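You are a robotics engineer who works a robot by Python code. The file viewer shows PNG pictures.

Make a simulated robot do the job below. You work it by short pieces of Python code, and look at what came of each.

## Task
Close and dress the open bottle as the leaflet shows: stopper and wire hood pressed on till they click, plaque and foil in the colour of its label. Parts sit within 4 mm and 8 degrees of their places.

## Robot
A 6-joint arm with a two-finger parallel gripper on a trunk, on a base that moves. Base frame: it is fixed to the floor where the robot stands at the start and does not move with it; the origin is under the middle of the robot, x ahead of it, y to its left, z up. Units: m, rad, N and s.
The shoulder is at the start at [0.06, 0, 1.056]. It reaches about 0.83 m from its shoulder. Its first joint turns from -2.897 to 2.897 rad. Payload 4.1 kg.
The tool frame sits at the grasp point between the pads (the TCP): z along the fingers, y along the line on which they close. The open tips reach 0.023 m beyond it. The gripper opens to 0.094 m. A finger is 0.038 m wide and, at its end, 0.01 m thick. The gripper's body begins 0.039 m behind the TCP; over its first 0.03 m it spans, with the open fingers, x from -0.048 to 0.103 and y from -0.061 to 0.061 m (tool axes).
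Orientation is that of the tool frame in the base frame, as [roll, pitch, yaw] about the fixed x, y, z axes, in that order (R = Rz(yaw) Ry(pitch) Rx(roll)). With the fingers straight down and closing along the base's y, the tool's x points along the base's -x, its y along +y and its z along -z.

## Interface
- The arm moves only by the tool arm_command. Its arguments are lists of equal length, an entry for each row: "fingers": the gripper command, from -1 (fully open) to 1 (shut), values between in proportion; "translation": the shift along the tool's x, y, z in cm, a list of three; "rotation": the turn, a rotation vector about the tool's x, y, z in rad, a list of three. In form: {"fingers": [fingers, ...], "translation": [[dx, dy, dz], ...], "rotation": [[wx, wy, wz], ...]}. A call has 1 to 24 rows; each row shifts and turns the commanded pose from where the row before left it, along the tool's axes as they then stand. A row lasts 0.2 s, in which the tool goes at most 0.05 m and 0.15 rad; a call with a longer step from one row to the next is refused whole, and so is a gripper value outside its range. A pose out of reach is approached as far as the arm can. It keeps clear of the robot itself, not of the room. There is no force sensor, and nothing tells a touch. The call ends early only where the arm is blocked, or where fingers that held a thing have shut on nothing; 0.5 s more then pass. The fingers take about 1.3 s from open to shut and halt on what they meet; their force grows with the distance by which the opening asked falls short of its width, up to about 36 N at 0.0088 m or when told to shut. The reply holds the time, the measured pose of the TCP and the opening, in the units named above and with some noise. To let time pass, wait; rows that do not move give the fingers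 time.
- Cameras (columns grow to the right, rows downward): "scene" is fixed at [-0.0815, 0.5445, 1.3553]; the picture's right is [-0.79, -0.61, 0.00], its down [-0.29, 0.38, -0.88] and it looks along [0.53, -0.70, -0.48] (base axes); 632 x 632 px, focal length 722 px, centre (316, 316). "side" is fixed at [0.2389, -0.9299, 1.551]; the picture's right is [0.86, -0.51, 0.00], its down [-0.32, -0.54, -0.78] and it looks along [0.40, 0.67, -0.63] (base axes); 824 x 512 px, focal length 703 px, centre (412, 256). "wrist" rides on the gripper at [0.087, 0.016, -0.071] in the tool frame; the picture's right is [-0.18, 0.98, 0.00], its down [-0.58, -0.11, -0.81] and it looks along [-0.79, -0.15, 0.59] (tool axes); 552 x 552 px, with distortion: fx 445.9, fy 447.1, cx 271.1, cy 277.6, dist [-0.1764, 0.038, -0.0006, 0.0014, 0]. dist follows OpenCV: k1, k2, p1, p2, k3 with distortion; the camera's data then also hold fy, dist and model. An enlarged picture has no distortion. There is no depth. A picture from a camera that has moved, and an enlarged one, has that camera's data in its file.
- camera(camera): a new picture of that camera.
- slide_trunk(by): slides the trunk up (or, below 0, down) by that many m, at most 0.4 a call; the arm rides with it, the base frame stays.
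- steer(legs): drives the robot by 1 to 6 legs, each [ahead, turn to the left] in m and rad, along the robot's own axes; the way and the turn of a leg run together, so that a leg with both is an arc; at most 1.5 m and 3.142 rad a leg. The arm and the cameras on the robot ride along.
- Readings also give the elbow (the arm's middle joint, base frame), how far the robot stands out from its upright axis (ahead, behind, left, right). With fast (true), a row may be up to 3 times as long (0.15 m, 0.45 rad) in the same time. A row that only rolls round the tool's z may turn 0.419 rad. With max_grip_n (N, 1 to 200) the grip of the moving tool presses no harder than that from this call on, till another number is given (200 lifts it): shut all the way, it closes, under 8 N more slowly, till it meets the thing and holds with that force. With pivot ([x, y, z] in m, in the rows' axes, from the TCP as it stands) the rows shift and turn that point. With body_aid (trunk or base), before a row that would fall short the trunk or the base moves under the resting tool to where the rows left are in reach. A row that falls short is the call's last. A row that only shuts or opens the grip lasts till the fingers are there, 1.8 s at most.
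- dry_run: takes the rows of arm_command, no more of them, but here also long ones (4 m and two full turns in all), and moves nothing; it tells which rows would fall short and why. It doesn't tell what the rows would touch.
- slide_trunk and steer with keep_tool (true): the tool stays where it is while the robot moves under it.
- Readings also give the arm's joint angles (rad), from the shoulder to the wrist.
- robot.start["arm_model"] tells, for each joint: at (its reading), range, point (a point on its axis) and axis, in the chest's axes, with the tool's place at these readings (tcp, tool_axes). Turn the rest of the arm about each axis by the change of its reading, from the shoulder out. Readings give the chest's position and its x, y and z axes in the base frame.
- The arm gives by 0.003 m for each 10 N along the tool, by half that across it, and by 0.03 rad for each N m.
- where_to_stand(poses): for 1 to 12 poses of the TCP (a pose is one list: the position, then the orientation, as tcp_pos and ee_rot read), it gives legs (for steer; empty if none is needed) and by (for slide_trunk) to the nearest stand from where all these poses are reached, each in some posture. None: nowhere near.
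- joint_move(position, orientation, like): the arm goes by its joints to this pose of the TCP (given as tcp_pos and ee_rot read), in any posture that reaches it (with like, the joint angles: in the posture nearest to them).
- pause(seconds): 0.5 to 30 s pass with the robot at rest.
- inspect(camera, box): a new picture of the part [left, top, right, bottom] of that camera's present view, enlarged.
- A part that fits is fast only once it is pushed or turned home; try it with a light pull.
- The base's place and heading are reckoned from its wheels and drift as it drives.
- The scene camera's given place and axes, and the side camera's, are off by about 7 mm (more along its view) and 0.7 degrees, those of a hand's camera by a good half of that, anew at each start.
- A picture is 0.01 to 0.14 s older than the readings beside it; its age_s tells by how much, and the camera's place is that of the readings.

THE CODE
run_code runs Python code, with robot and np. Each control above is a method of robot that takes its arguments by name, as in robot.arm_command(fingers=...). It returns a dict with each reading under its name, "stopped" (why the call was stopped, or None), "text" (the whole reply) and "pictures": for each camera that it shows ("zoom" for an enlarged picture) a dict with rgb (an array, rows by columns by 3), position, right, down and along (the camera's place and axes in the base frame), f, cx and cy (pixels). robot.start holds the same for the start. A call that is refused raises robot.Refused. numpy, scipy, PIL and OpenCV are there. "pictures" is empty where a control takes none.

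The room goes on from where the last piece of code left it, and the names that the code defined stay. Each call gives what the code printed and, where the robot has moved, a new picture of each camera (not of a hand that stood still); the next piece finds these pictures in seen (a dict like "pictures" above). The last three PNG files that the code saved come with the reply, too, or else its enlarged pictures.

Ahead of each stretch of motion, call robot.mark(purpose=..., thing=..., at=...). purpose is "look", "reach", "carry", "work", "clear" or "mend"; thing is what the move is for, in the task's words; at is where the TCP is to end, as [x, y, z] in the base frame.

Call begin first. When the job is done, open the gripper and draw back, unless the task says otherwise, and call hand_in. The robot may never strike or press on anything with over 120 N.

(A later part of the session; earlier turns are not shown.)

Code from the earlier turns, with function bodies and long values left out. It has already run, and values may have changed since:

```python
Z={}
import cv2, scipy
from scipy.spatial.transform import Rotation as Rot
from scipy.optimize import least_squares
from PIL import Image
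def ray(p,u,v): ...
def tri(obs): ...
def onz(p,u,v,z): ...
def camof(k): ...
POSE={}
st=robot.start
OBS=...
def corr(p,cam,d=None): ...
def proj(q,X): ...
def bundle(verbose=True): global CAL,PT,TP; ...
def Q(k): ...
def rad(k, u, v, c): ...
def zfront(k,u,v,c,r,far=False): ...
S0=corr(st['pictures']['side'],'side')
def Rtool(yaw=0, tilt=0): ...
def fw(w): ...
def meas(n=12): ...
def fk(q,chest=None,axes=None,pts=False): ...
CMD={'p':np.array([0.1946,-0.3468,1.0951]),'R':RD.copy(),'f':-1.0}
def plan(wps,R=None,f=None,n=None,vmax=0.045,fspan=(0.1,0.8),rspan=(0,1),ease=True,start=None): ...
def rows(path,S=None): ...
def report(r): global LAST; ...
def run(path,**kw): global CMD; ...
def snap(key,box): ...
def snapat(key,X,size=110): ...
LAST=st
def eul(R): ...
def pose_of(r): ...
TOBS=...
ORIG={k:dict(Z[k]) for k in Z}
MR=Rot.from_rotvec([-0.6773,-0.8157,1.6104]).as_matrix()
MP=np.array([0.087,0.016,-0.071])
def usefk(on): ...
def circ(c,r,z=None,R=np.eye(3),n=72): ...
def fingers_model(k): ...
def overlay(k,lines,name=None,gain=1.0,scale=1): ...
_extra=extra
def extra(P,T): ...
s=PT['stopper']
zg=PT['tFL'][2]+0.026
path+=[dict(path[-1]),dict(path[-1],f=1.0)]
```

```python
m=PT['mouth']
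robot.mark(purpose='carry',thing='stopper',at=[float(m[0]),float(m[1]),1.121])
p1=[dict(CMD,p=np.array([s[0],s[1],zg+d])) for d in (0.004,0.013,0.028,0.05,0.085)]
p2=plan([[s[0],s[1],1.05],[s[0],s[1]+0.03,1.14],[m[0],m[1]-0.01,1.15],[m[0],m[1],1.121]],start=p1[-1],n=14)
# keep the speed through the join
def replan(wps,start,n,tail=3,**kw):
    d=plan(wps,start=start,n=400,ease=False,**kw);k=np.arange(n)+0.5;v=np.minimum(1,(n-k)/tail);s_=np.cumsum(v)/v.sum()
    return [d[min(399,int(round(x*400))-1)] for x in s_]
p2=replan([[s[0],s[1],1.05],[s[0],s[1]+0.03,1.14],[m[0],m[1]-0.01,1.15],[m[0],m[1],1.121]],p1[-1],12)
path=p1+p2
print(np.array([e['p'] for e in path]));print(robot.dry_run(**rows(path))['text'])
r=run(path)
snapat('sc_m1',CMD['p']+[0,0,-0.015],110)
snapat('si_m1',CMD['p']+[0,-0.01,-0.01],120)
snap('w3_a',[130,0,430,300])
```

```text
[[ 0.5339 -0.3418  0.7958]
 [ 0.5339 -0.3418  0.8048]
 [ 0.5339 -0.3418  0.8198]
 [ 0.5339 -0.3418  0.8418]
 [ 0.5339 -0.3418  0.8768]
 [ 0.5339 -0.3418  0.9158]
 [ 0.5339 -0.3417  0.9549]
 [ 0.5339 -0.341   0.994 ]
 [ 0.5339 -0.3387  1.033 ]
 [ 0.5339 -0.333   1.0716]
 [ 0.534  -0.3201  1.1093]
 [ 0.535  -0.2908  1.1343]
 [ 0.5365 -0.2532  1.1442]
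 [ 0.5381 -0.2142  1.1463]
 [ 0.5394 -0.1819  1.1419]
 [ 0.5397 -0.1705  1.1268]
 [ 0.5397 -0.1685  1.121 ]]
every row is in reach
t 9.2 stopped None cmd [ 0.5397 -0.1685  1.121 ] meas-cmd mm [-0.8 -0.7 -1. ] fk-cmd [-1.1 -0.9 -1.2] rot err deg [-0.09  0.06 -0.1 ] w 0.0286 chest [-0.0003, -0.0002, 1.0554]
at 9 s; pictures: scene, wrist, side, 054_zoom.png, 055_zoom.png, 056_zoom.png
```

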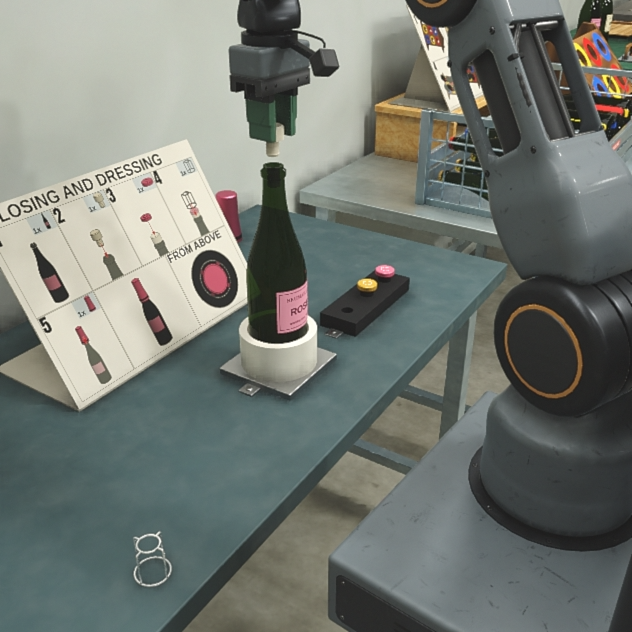

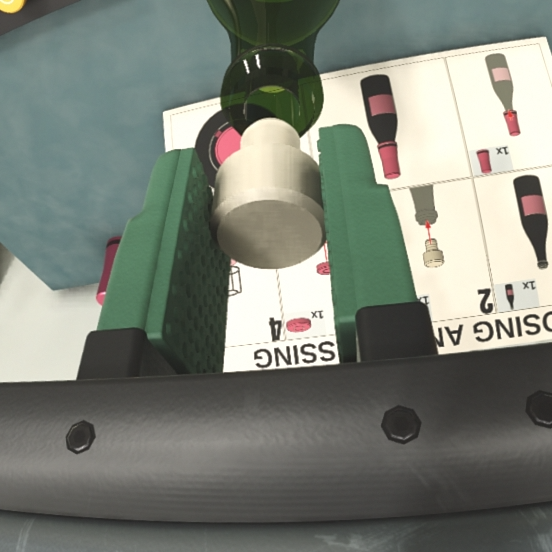

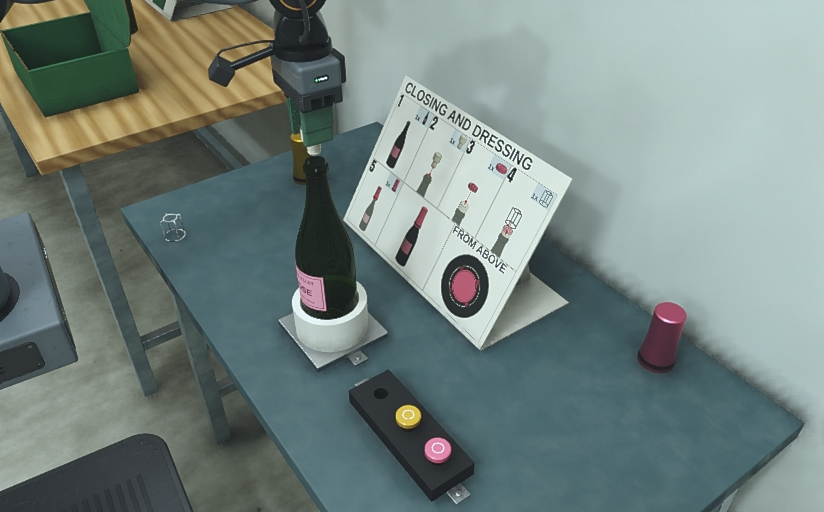

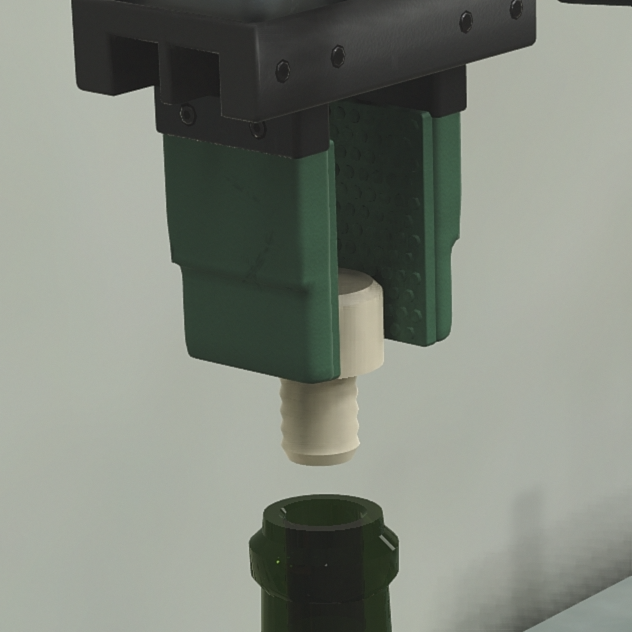

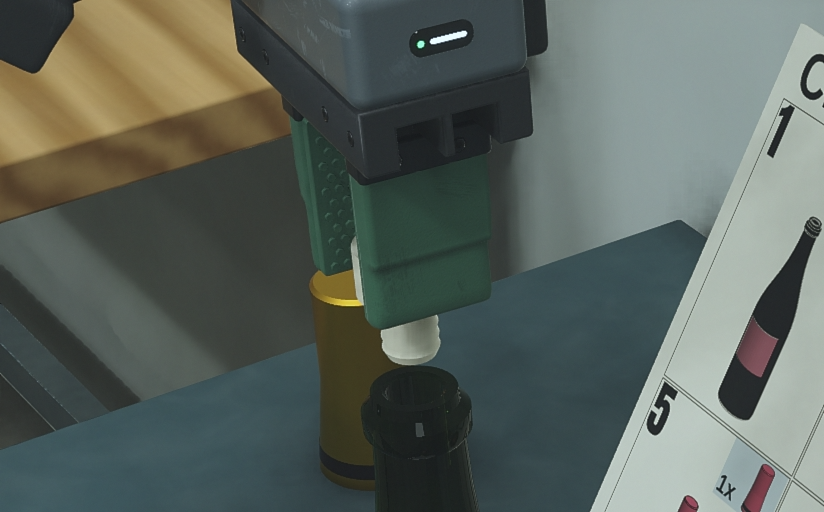

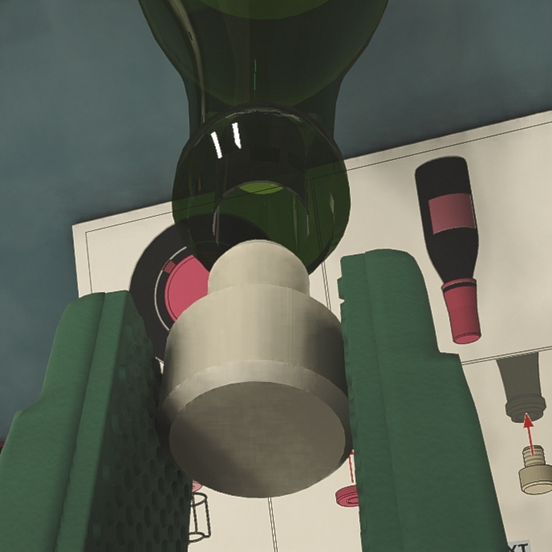

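```python
from scipy.ndimage import map_coordinates, gaussian_filter
usefk(True)
def edge(k,u,v,h=6,vh=2):
    im=Z[k]['rgb'].astype(float);u=int(round(u));v=int(round(v))
    row=im[v-vh:v+vh+1,u-h:u+h+1].mean(0);g=np.linalg.norm(np.diff(row,axis=0),axis=1);i=np.argmax(g)
    lo,hi=max(0,i-2),min(len(g),i+3);w=g[lo:hi]**2
    return u-h+1+(np.arange(lo,hi)*w).sum()/w.sum(),v+0.5
def axis(obs,refine=True):
    # obs: (key,(ul,vl),(ur,vr)): silhouette edges of one upright round part
    A=[];b=[];E=[]
    for k,l,r_ in obs:
        if refine: l=edge(k,*l);r_=edge(k,*r_)
        o,d1=ray(Q(k),*l);_,d2=ray(Q(k),*r_);d=d1[:2]/np.linalg.norm(d1[:2])+d2[:2]/np.linalg.norm(d2[:2]);d/=np.linalg.norm(d)
        n=np.array([-d[1],d[0]]);A.append(n);b.append(n@o[:2]);E.append((k,l,r_))
    c=np.linalg.lstsq(np.array(A),np.array(b),rcond=None)[0]
    print('   ',np.round(c*1000,2),'res',np.round((np.array(A)@c-b)*1000,2),[(k,np.round(l[0],1),np.round(r_[0],1),rad(k,*l,c)) for k,l,r_ in E])
    return c
cs=axis([('sc_m1',(281,446),(360,444)),('si_m1',(382,345),(440,340))])
cb=axis([('sc_m1',(249.5,555),(398.5,552)),('si_m1',(362,422),(473,414))])
cb2=axis([('sc_neck',(318.5,160),(467.5,155)),('si_neck',(338,285),(494,275))])
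cl=axis([('sc_m1',(263,518),(383,516)),('si_neck',(350,250),(476,240))])
print((cs-cb)*1000)
print('wrist',rad('w3_a',*edge('w3_a',209,275),cs),rad('w3_a',*edge('w3_a',309,278),cs),rad('w3_a',*edge('w3_a',173,205),cb),rad('w3_a',*edge('w3_a',351,205),cb))
print('stem tip z',zfront('sc_m1',321,465.5,cs,0.0072),'head under',zfront('sc_m1',360,377,cs,0.0152))
t,R,w=POSE['sc_m1']
for n in ('b+','a+','a-','b-'): print(n,proj(Q('sc_m1'),t+R@TP[n]),proj(Q('si_m1'),t+R@TP[n]))
print(proj(Q('si_m1'),t+R@TP['led']))
```

```text
[ 540.05 -169.2 ] res [ 0. -0.] [('sc_m1', np.float64(282.4), np.float64(359.9), (8.9, 1.0754)), ('si_m1', np.float64(382.0), np.float64(440.2), (9.0, 1.0767))]
    [ 539.45 -168.49] res [-0. -0.] [('sc_m1', np.float64(249.6), np.float64(398.9), (17.3, 1.0502)), ('si_m1', np.float64(362.1), np.float64(470.7), (17.0, 1.0497))]
    [ 539.43 -168.53] res [0. 0.] [('sc_neck', np.float64(318.7), np.float64(467.9), (17.3, 1.0499)), ('si_neck', np.float64(338.1), np.float64(491.0), (17.2, 1.0514))]
    [ 539.64 -168.68] res [-0.  0.] [('sc_m1', np.float64(263.0), np.float64(383.2), (13.9, 1.0588)), ('si_neck', np.float64(350.0), np.float64(474.0), (13.8, 1.0602))]
[ 0.5998 -0.7135]
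wrist (9.1, 1.0732) (8.9, 1.0737) (17.6, 1.0567) (16.9, 1.056)
stem tip z 1.073 head under 1.0946
b+ [286.6567  72.892 ] [241.1872  37.3648]
a+ [341.5038  58.1804] [264.3202  59.759 ]
a- [468.785   24.0431] [323.2386 116.8488]
b- [518.7601  10.6427] [348.5998 141.4632]
[419.7624  47.4499]
at 9 s; pictures: none, as the robot has not moved
```

```python
BOT=(cb+cb2+cl)/3
xy=CMD['p'][:2]+(BOT-cs)
robot.mark(purpose='work',thing='stopper',at=[float(xy[0]),float(xy[1]),1.0865])
path=[dict(CMD,p=np.r_[xy,z]) for z in (1.118,1.113,1.108,1.104,1.100,1.096,1.092,1.089,1.086,1.083,1.0805)]
r=run(path)
snapat('sc_m2',[m[0],m[1],1.09],110)
snapat('si_m2',[m[0],m[1],1.09],100)
snap('w4_a',[130,50,430,350])
```

```text
t 11.6 stopped None cmd [ 0.5391 -0.1679  1.0805] meas-cmd mm [ 0.  -0.1  5.9] fk-cmd [-0.3 -0.3  5.7] rot err deg [-0.18 -0.08 -0.08] w 0.0284 chest [-0.0005, -0.0007, 1.0563]
at 12 s; pictures: scene, wrist, side, 059_zoom.png, 060_zoom.png, 061_zoom.png
```

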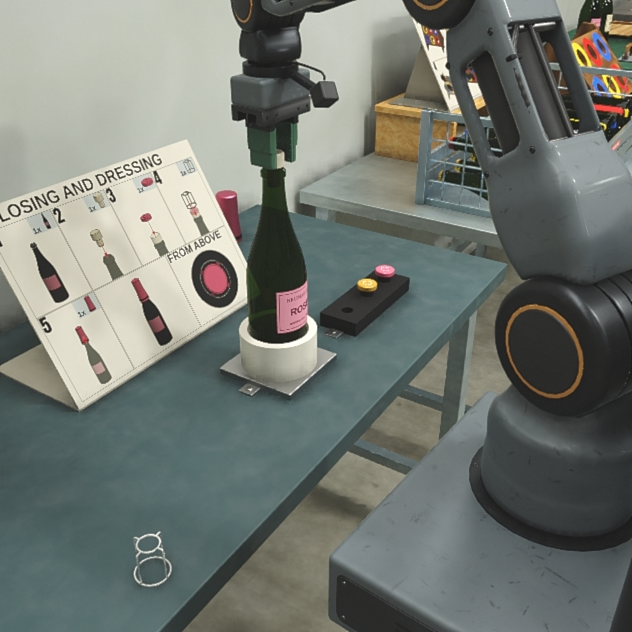

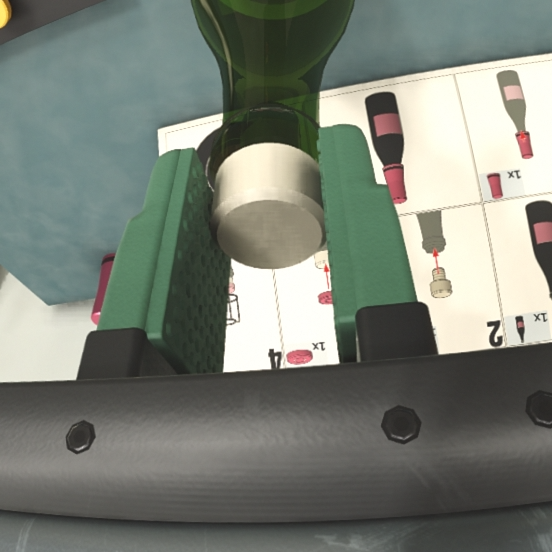

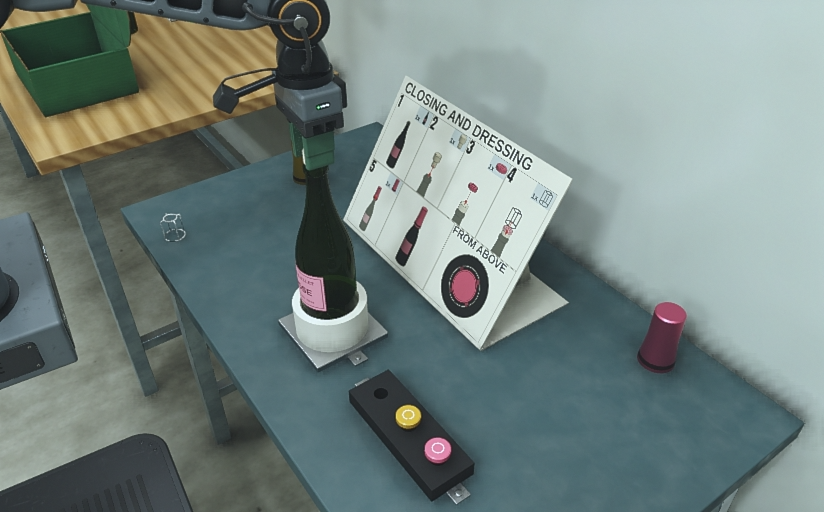

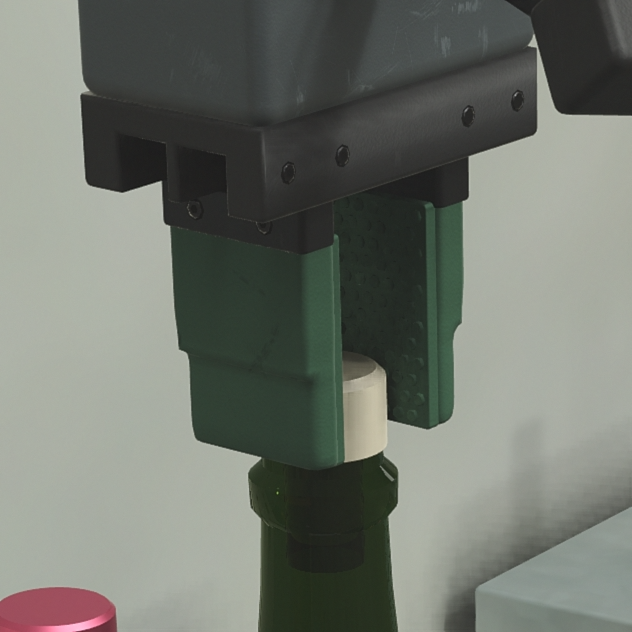

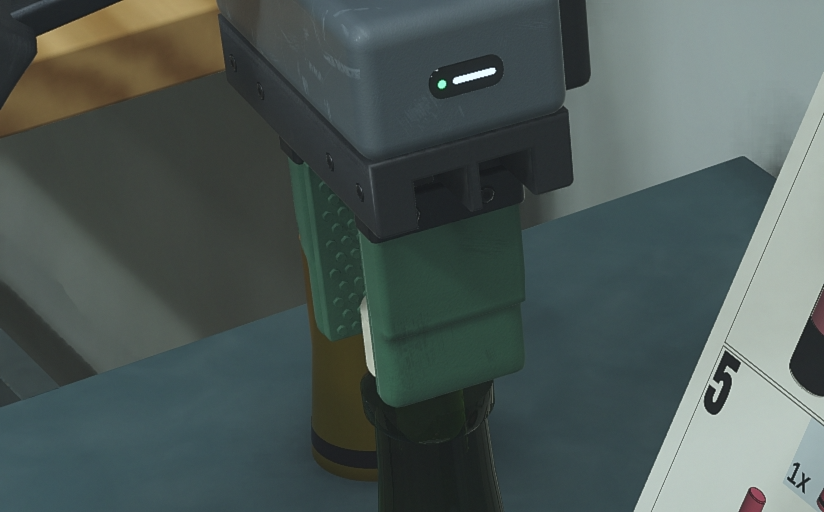

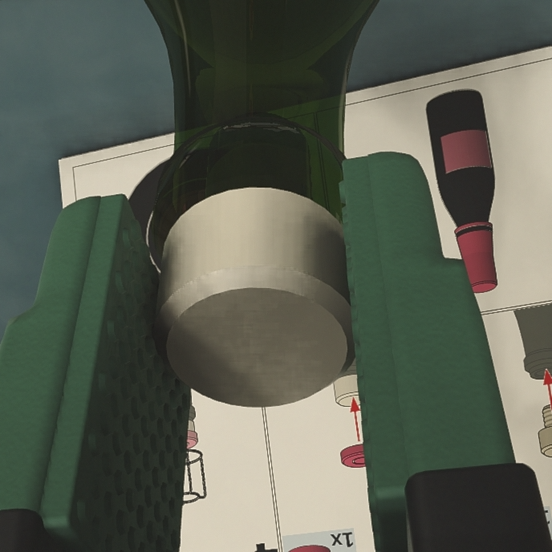

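```python
print('head under',zfront('sc_m2',362,460,BOT,0.0152))
robot.mark(purpose='work',thing='stopper',at=[float(xy[0]),float(xy[1]),1.0865])
r=run([dict(CMD,p=np.r_[xy,z]) for z in (1.078,1.0758)])
r=run([dict(CMD,p=np.r_[xy,z]) for z in (1.080,1.085,1.088,1.0893)])
snapat('sc_m3',[m[0],m[1],1.09],110)
def shift(k1,k2,box):
    l,t,r_,b=box;a=cv2.cvtColor(Z[k1]['rgb'],cv2.COLOR_RGB2GRAY);c=cv2.cvtColor(Z[k2]['rgb'],cv2.COLOR_RGB2GRAY)
    M=cv2.matchTemplate(c,a[t:b,l:r_],cv2.TM_CCOEFF_NORMED);_,mx,_,(x,y)=cv2.minMaxLoc(M);return x-l,y-t,round(mx,3)
print('gripper',shift('sc_m2','sc_m3',(70,80,300,240)),'stopper',shift('sc_m2','sc_m3',(348,345,392,468)),'bottle',shift('sc_m2','sc_m3',(235,475,410,560)))
```

```text
head under 1.0599
t 12.3 stopped None cmd [ 0.5391 -0.1679  1.0758] meas-cmd mm [-0.4 -0.8 11. ] fk-cmd [-0.7 -1.  10.8] rot err deg [-0.17 -0.23 -0.21] w 0.0284 chest [-0.001, -0.0005, 1.0564]
t 13.4 stopped None cmd [ 0.5391 -0.1679  1.0893] meas-cmd mm [ 0.3 -0.1 -3.6] fk-cmd [ 0.  -0.3 -3.8] rot err deg [-0.16 -0.   -0.12] w 0.0283 chest [0.0003, -0.001, 1.0548]
gripper (-5, 0, 0.998) stopper (-4, -1, 0.994) bottle (-4, 0, 0.998)
at 13 s; pictures: scene, wrist, side, 065_zoom.png
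```

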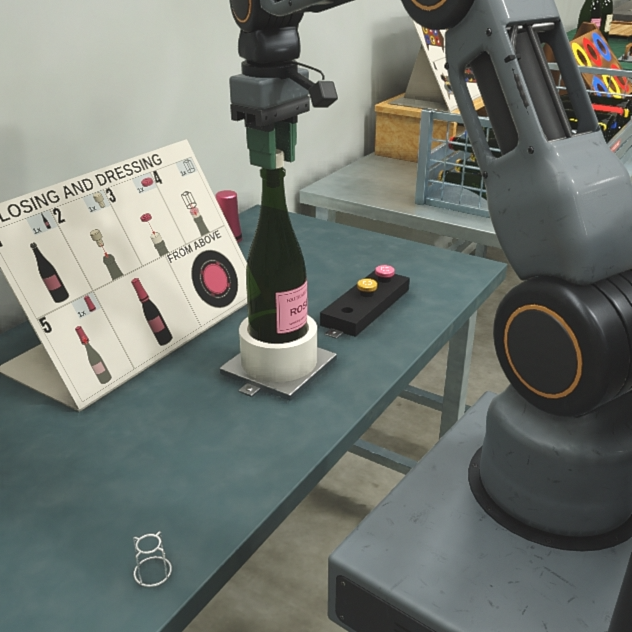

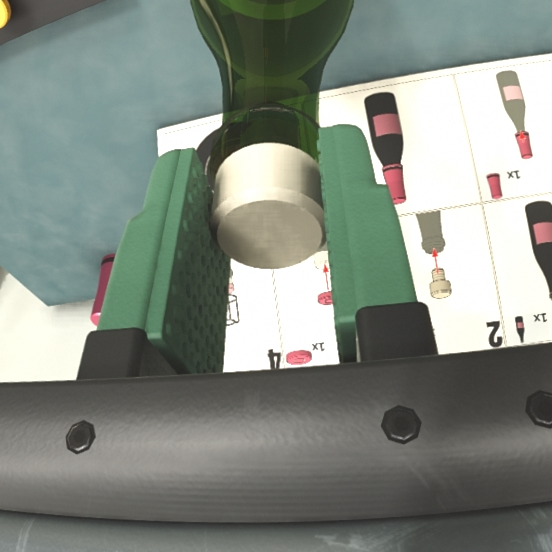

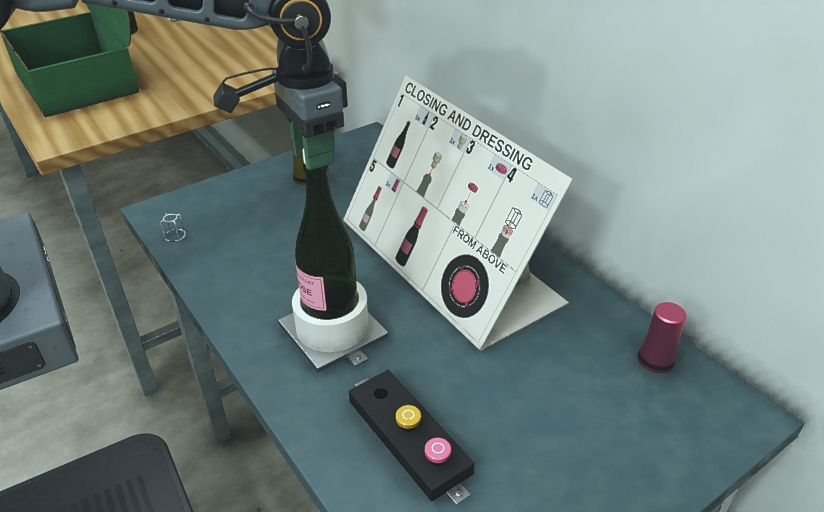

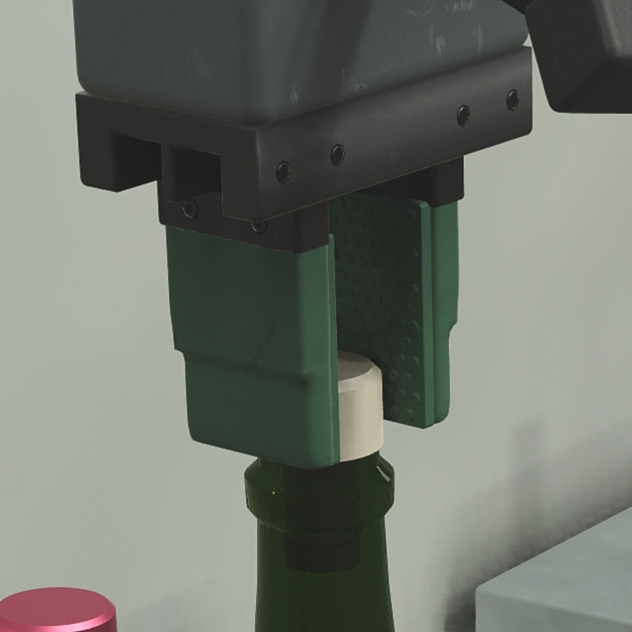

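```python
pk=PT['pink'];print(pk)
robot.mark(purpose='clear',thing='stopper',at=[float(xy[0]),float(xy[1]),1.118])
fo=fw(0.05)
p0=[dict(CMD,p=np.r_[xy,1.0865])];p0+=[dict(p0[-1],f=fo)]
p0+=[dict(p0[-1],p=np.r_[xy,z]) for z in (1.092,1.104,1.118)]
r=run(p0)
zp=pk[2]-0.011+0.0225
robot.mark(purpose='reach',thing='pink plaque',at=[float(pk[0]),float(pk[1]),float(zp)])
path=plan([[xy[0],xy[1]-0.02,1.14],[pk[0],-0.36,1.12],[pk[0],pk[1],0.95],[pk[0],pk[1],0.86],[pk[0],pk[1],0.822]])
print(np.array([e['p'] for e in path]));print(robot.dry_run(**rows(path+[dict(path[-1],p=np.r_[pk[:2],zp])]))['text'])
```

```text
[ 0.5449 -0.4753  0.7881]
t 15.3 stopped None cmd [ 0.5391 -0.1679  1.118 ] meas-cmd mm [ 0.8 -0.3  0.6] fk-cmd [ 0.5 -0.5  0.4] rot err deg [-0.19 -0.02 -0.14] w 0.0503 chest [-0.0001, -0.0008, 1.0551]
[[ 0.5391 -0.1739  1.1245]
 [ 0.5396 -0.198   1.1343]
 [ 0.541  -0.2425  1.1332]
 [ 0.5424 -0.2867  1.1281]
 [ 0.5436 -0.329   1.1146]
 [ 0.5444 -0.3668  1.0911]
 [ 0.5448 -0.3986  1.0601]
 [ 0.5449 -0.4249  1.0241]
 [ 0.5449 -0.4479  0.986 ]
 [ 0.5449 -0.4667  0.9457]
 [ 0.5449 -0.4753  0.9022]
 [ 0.5449 -0.4753  0.8576]
 [ 0.5449 -0.4753  0.8309]
 [ 0.5449 -0.4753  0.822 ]]
would fall short: row 8, 9, 10 (row 8: the arm is stretched; short by 0.033 m and 0.0 rad; no clear posture reaches the last pose from here; it does with the base 0.2 m ahead and 0.0 to the left; it does with the tool turned by [-0.367, -0.367, 0.0] rad about the base axes; with body_aid the robot looks for a place from which the rows are in reach)
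at 15 s; pictures: scene, wrist, side
```

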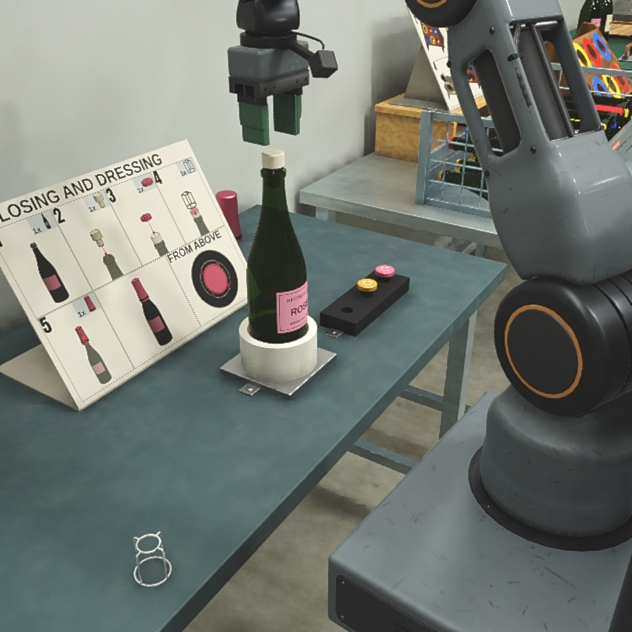

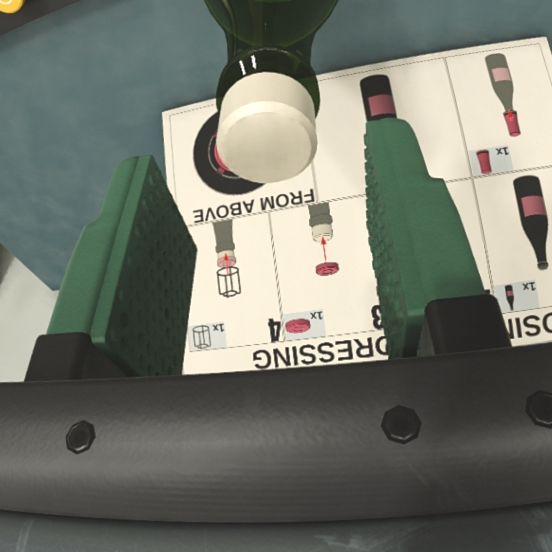

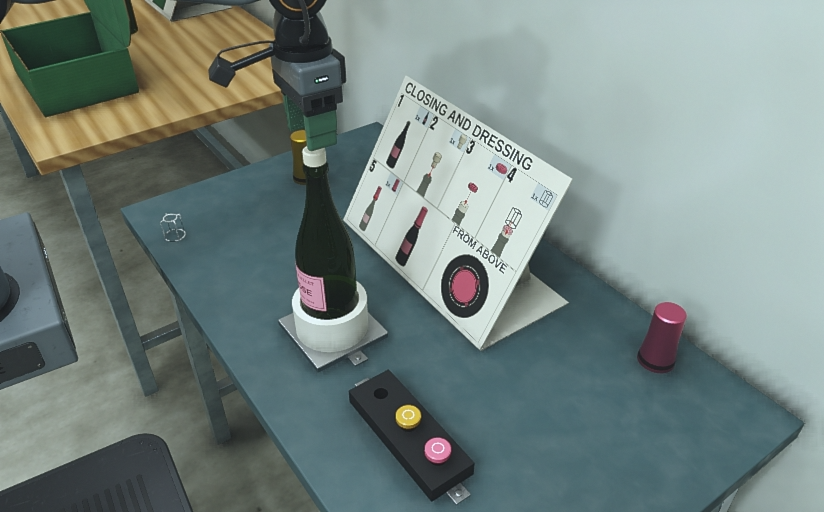

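```python
snap('si_body',[0,190,330,395]);snap('sc_body',[300,300,632,632]);snapat('sc_m4',[m[0],m[1],1.07],110)
```

```text
at 15 s; pictures: 070_zoom.png, 071_zoom.png, 072_zoom.png
```

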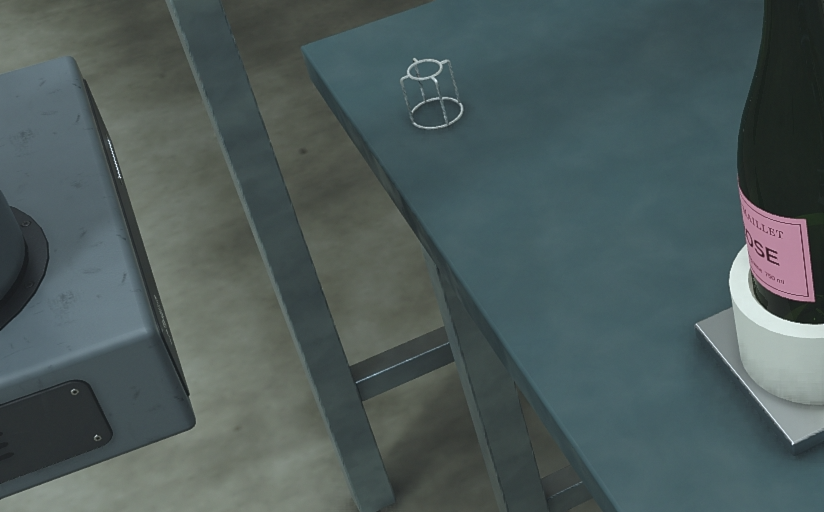

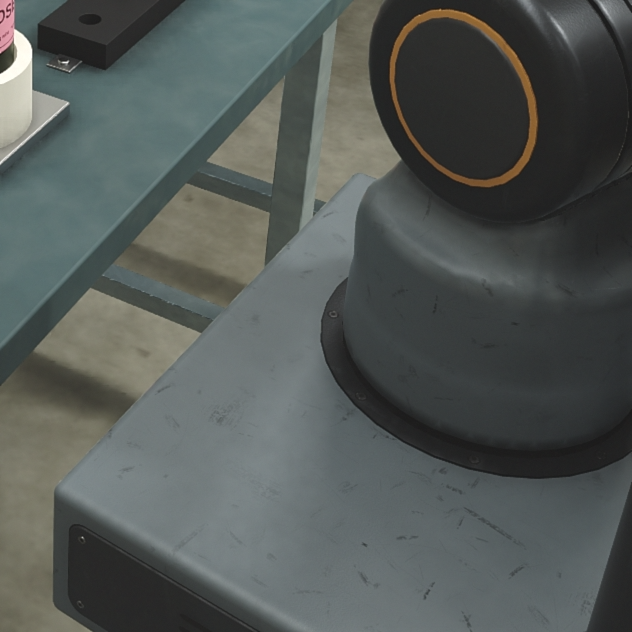

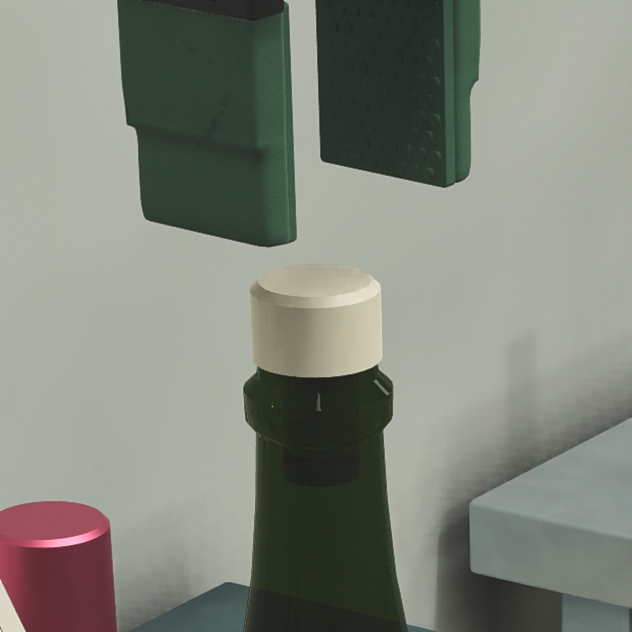

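```python
print('deck FL',tri([(Q('si_body'),72,58),(Q('sc_body'),56,488)]))
print('deck FR',tri([(Q('si_body'),157,331),(Q('sc_body'),358,173)]))
def atxy(k,u,v,c): return rad(k,u,v,np.array(c))
print('deck bottom',atxy('si_body',196,428,[0.185,-0.2]),atxy('sc_body',54,606,[0.185,0.2]))
print('table FL',onz(Q('si_body'),302,48,0.7405))
W0=corr(st['pictures']['wrist'],'wrist')
for u,v in [(223,443),(146,396)]: print('leg foot',onz(S0,u,v,0))
Image.fromarray(st['pictures']['wrist']['rgb']).resize((1104,1104)).save('w0.png')
Image.fromarray(st['pictures']['side']['rgb'][256:,:412]).resize((1236,768)).save('s0.png')
snap('si_floor',[0,330,293,512]);Image.fromarray(Z['si_floor']['rgb']).save('s1.png')
```

```text
deck FL (array([0.1783, 0.1939, 0.8875]), [0.2, 0.2])
deck FR (array([ 0.1786, -0.1039,  0.8874]), [0.9, 0.9])
deck bottom (0.4, 0.8981) (8.6, 0.8114)
table FL [0.3256 0.361  0.7405]
leg foot [0.3783 0.3056 0.    ]
leg foot [ 0.2441  0.5714 -0.    ]
at 15 s; pictures: w0.png, s0.png, s1.png
```

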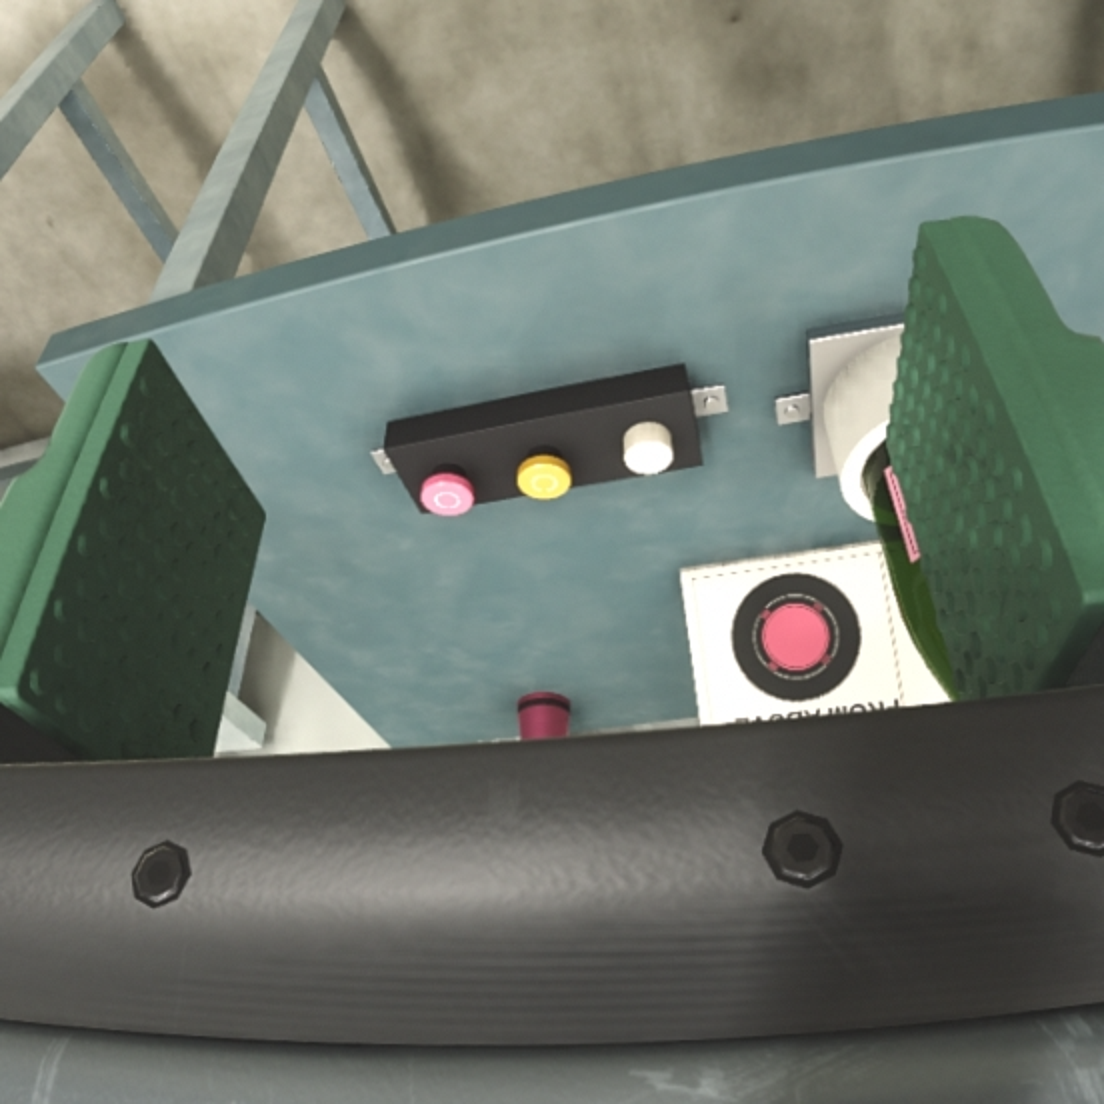

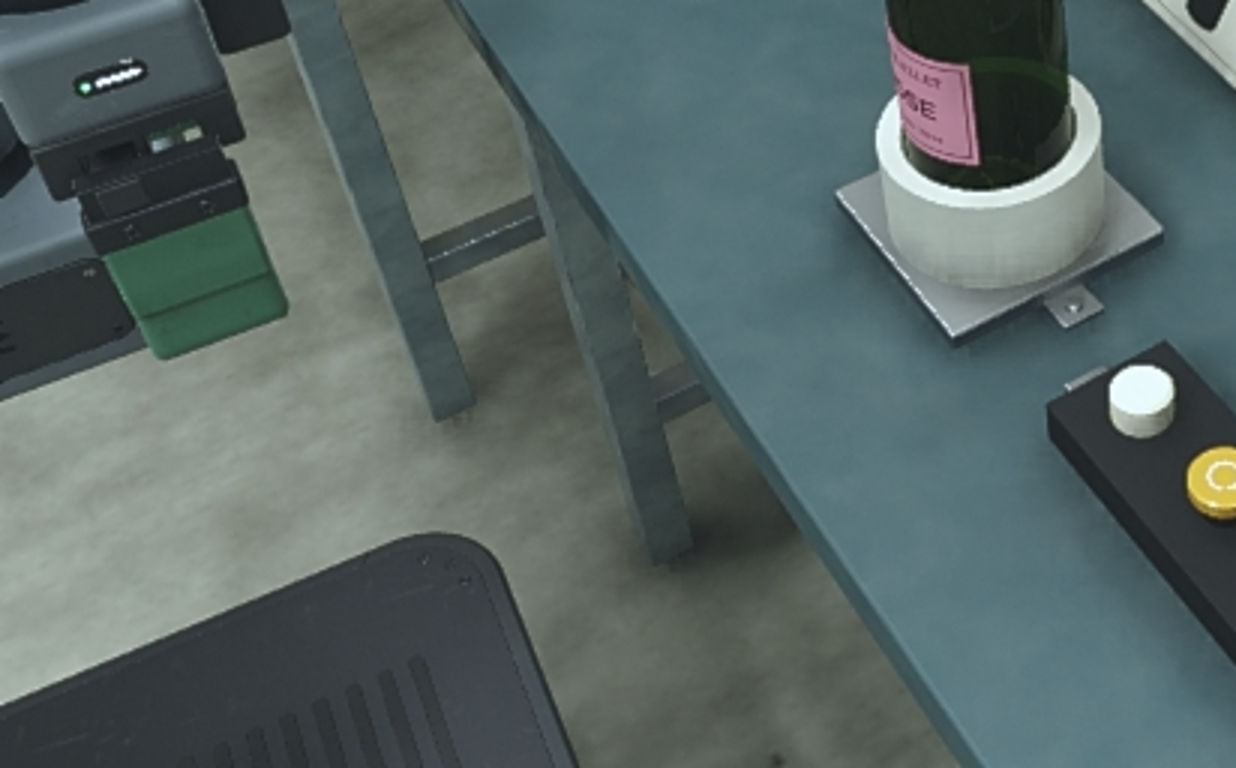

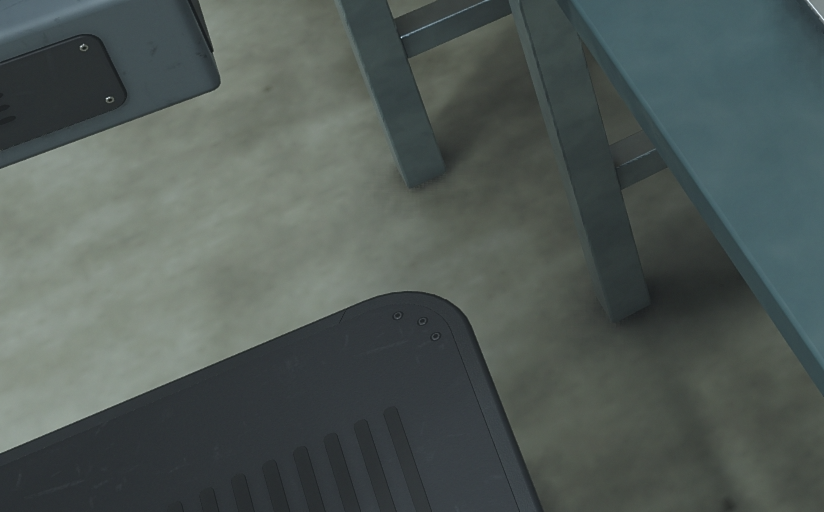

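```python
Rp=Rtool(-44,22);OFFP=np.array([0.004,0,0.017])
tp=np.r_[pk[:2],pk[2]-0.004]-Rp@OFFP;print(tp)
path=plan([[xy[0],xy[1]-0.02,1.14],[pk[0],-0.36,1.11],[tp[0],tp[1],0.94],[tp[0],tp[1],0.86],tp+[0,0,0.025]],R=Rp,rspan=(0.12,0.8))
print(len(path))
d=robot.dry_run(**rows(path+[dict(path[-1],p=tp)]))['text'];print(d)
if d.startswith('every'):
    robot.mark(purpose='reach',thing='pink plaque',at=[float(x) for x in tp])
    r=run(path)
    snapat('sc_p1',CMD['p']+[0,0,-0.0],110)
    snapat('si_p1',CMD['p']+[0,-0.01,0.0],110)
    snap('w5_a',[100,0,450,350]);usefk(True)
    for k in ('sc_p1','si_p1','w5_a'): overlay(k,fingers_model(k)+[circ(pk,0.0171,pk[2]-0.008),circ(pk,0.0075)])
```

```text
[ 0.5429 -0.4735  0.8014]
14
every row is in reach
t 18.5 stopped None cmd [ 0.5429 -0.4735  0.8264] meas-cmd mm [0.7 1.  0.6] fk-cmd [0.4 0.8 0.4] rot err deg [-0.18 -0.12  0.18] w 0.0503 chest [0.0004, -0.0004, 1.0558]
at 19 s; pictures: scene, wrist, side, ov_sc_p1.png, ov_si_p1.png, ov_w5_a.png
```

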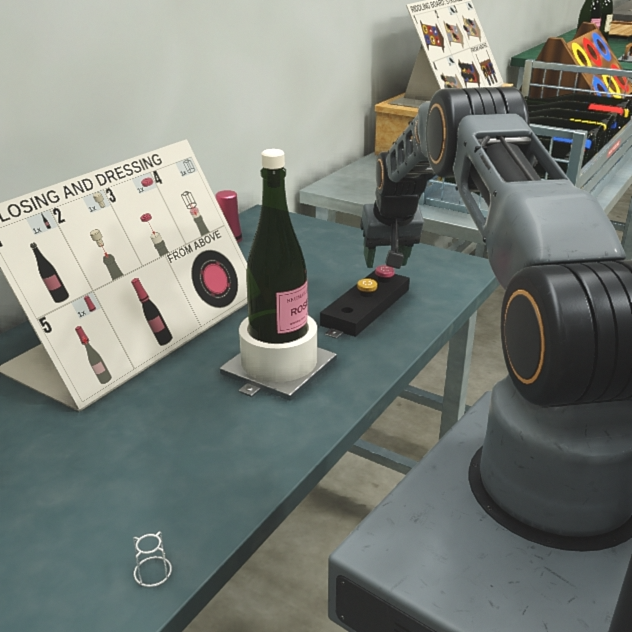

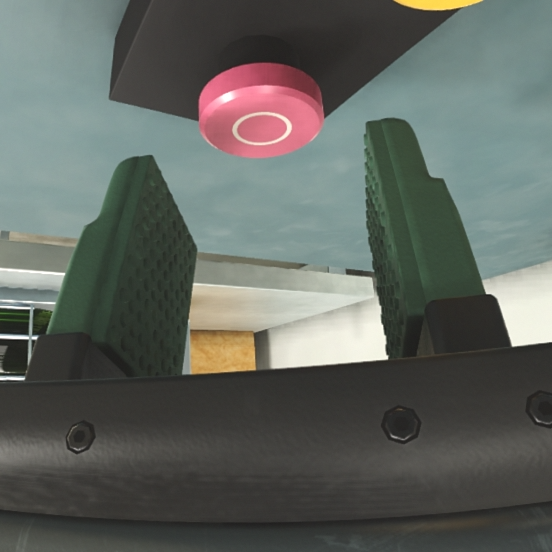

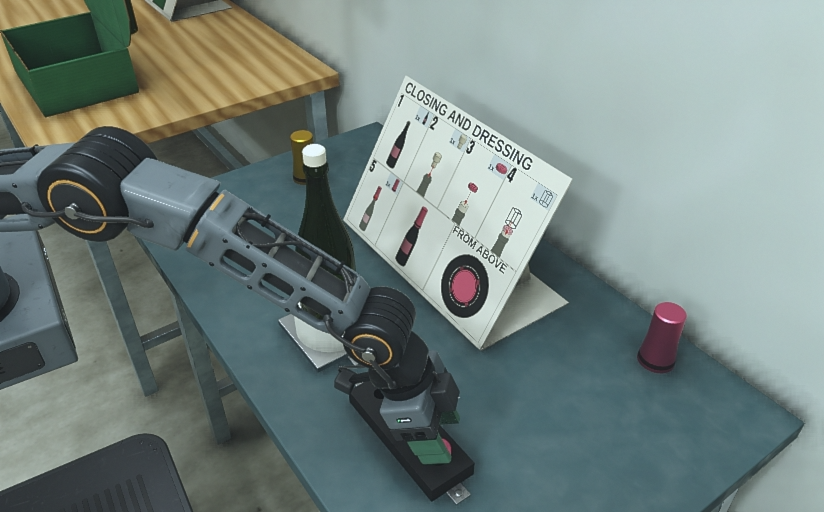

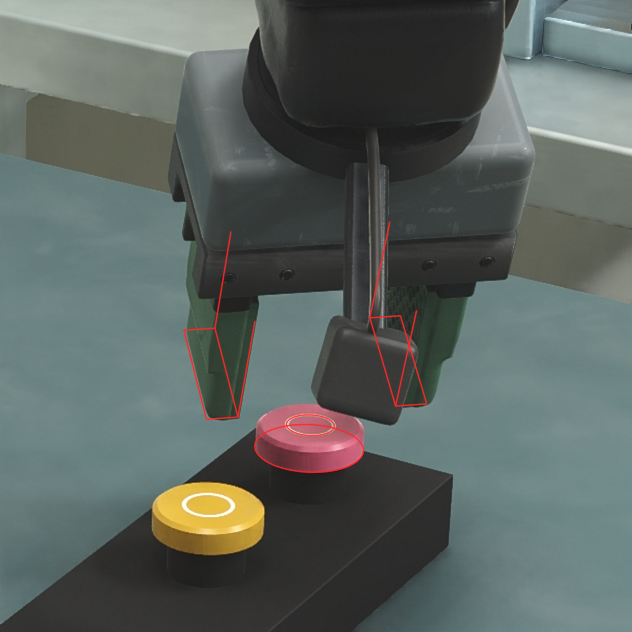

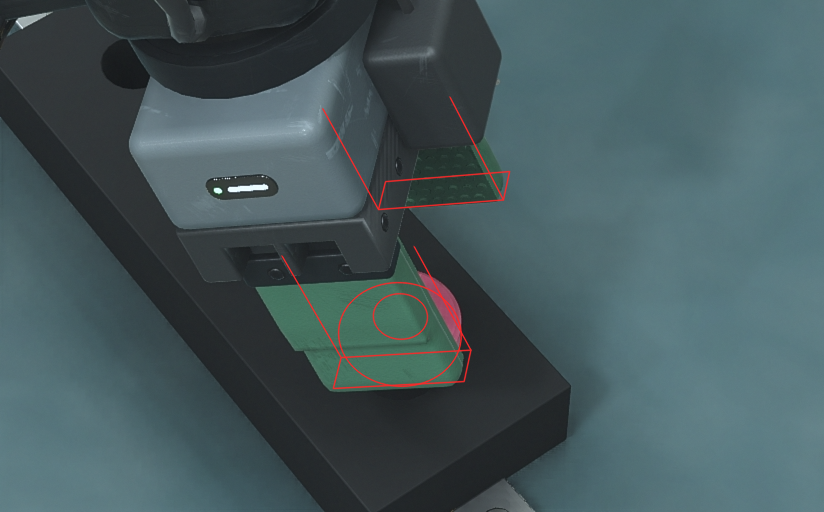

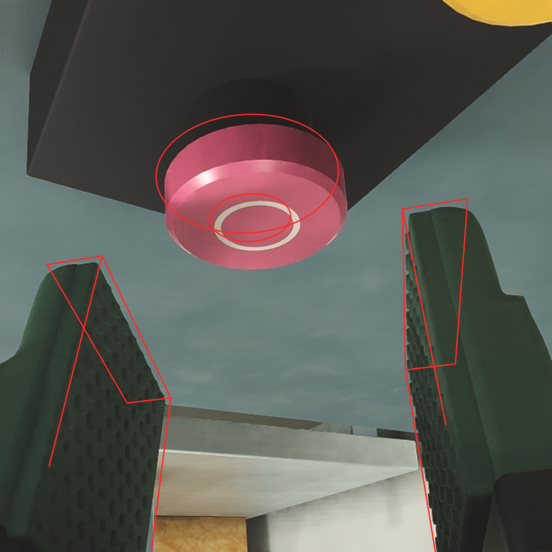

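```python
def truepose(tobs,wobs=(),rot=False):
    k0=tobs[0][1];t,R,w=POSE[k0]
    def res(x):
        t2=t+x[:3];R2=Rot.from_rotvec(x[3:]).as_matrix()@R;r=[]
        for n,k,u,v in tobs:
            X=t2+R2@(TP[n]+[0,TOBS[n][0]*w/2,0]);q=Q(k);r+=list((proj(q,X)-[u,v])/q['f']*((X-q['position'])@q['along'])/0.0003)
        for X,k,u,v in wobs:
            p=dict(Z[k]);p['position']=t2+R2@MP;p['right'],p['down'],p['along']=(R2@MR).T;q=corr(p,'wrist')
            r+=list((proj(q,X)-[u,v])/q['f']*((X-q['position'])@q['along'])/0.0003)
        return np.r_[r,x[3:]/(0.05 if rot else 0.002)]
    s_=least_squares(res,np.zeros(6),x_scale=0.001)
    print('true-read mm',np.round(s_.x[:3]*1000,2),'deg',np.round(np.degrees(s_.x[3:]),2),'true-cmd',np.round((t+s_.x[:3]-CMD['p'])*1000,2),'max res',np.abs(s_.fun).max().round(1))
    return t+s_.x[:3],Rot.from_rotvec(s_.x[3:]).as_matrix()@R
tt,_=truepose([('b+','sc_p1',229,277),('a+','sc_p1',287,274),('a-','sc_p1',429,265),('b-','sc_p1',487,261.5),('led','si_p1',217.5,190.5)],[(pk,'w5_a',257.5,226)])
e=tt-CMD['p']
snapat('si_m4',[m[0],m[1],1.07],86)
if np.linalg.norm(e)<0.003:
    path=plan([tp-e],n=4);path+=[dict(path[-1]),dict(path[-1],f=1.0)]
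    r=run(path,max_grip_n=14)
    snapat('si_p2',CMD['p']+[0,-0.01,0.0],110)
    snap('w6_a',[130,50,430,350]);usefk(True)
```

```text
true-read mm [-1.34 -0.18 -0.89] deg [ 0.05  0.   -0.03] true-cmd [-0.64  0.86 -0.26] max res 0.9
t 20.9 stopped None cmd [ 0.5436 -0.4743  0.8016] meas-cmd mm [ 0.8 -0.3  0.1] fk-cmd [ 0.5 -0.5 -0.1] rot err deg [-0.04 -0.09  0.  ] w 0.0339 chest [0.0005, -0.0004, 1.0558]
at 21 s; pictures: scene, wrist, side, 080_zoom.png, 082_zoom.png, 083_zoom.png
```

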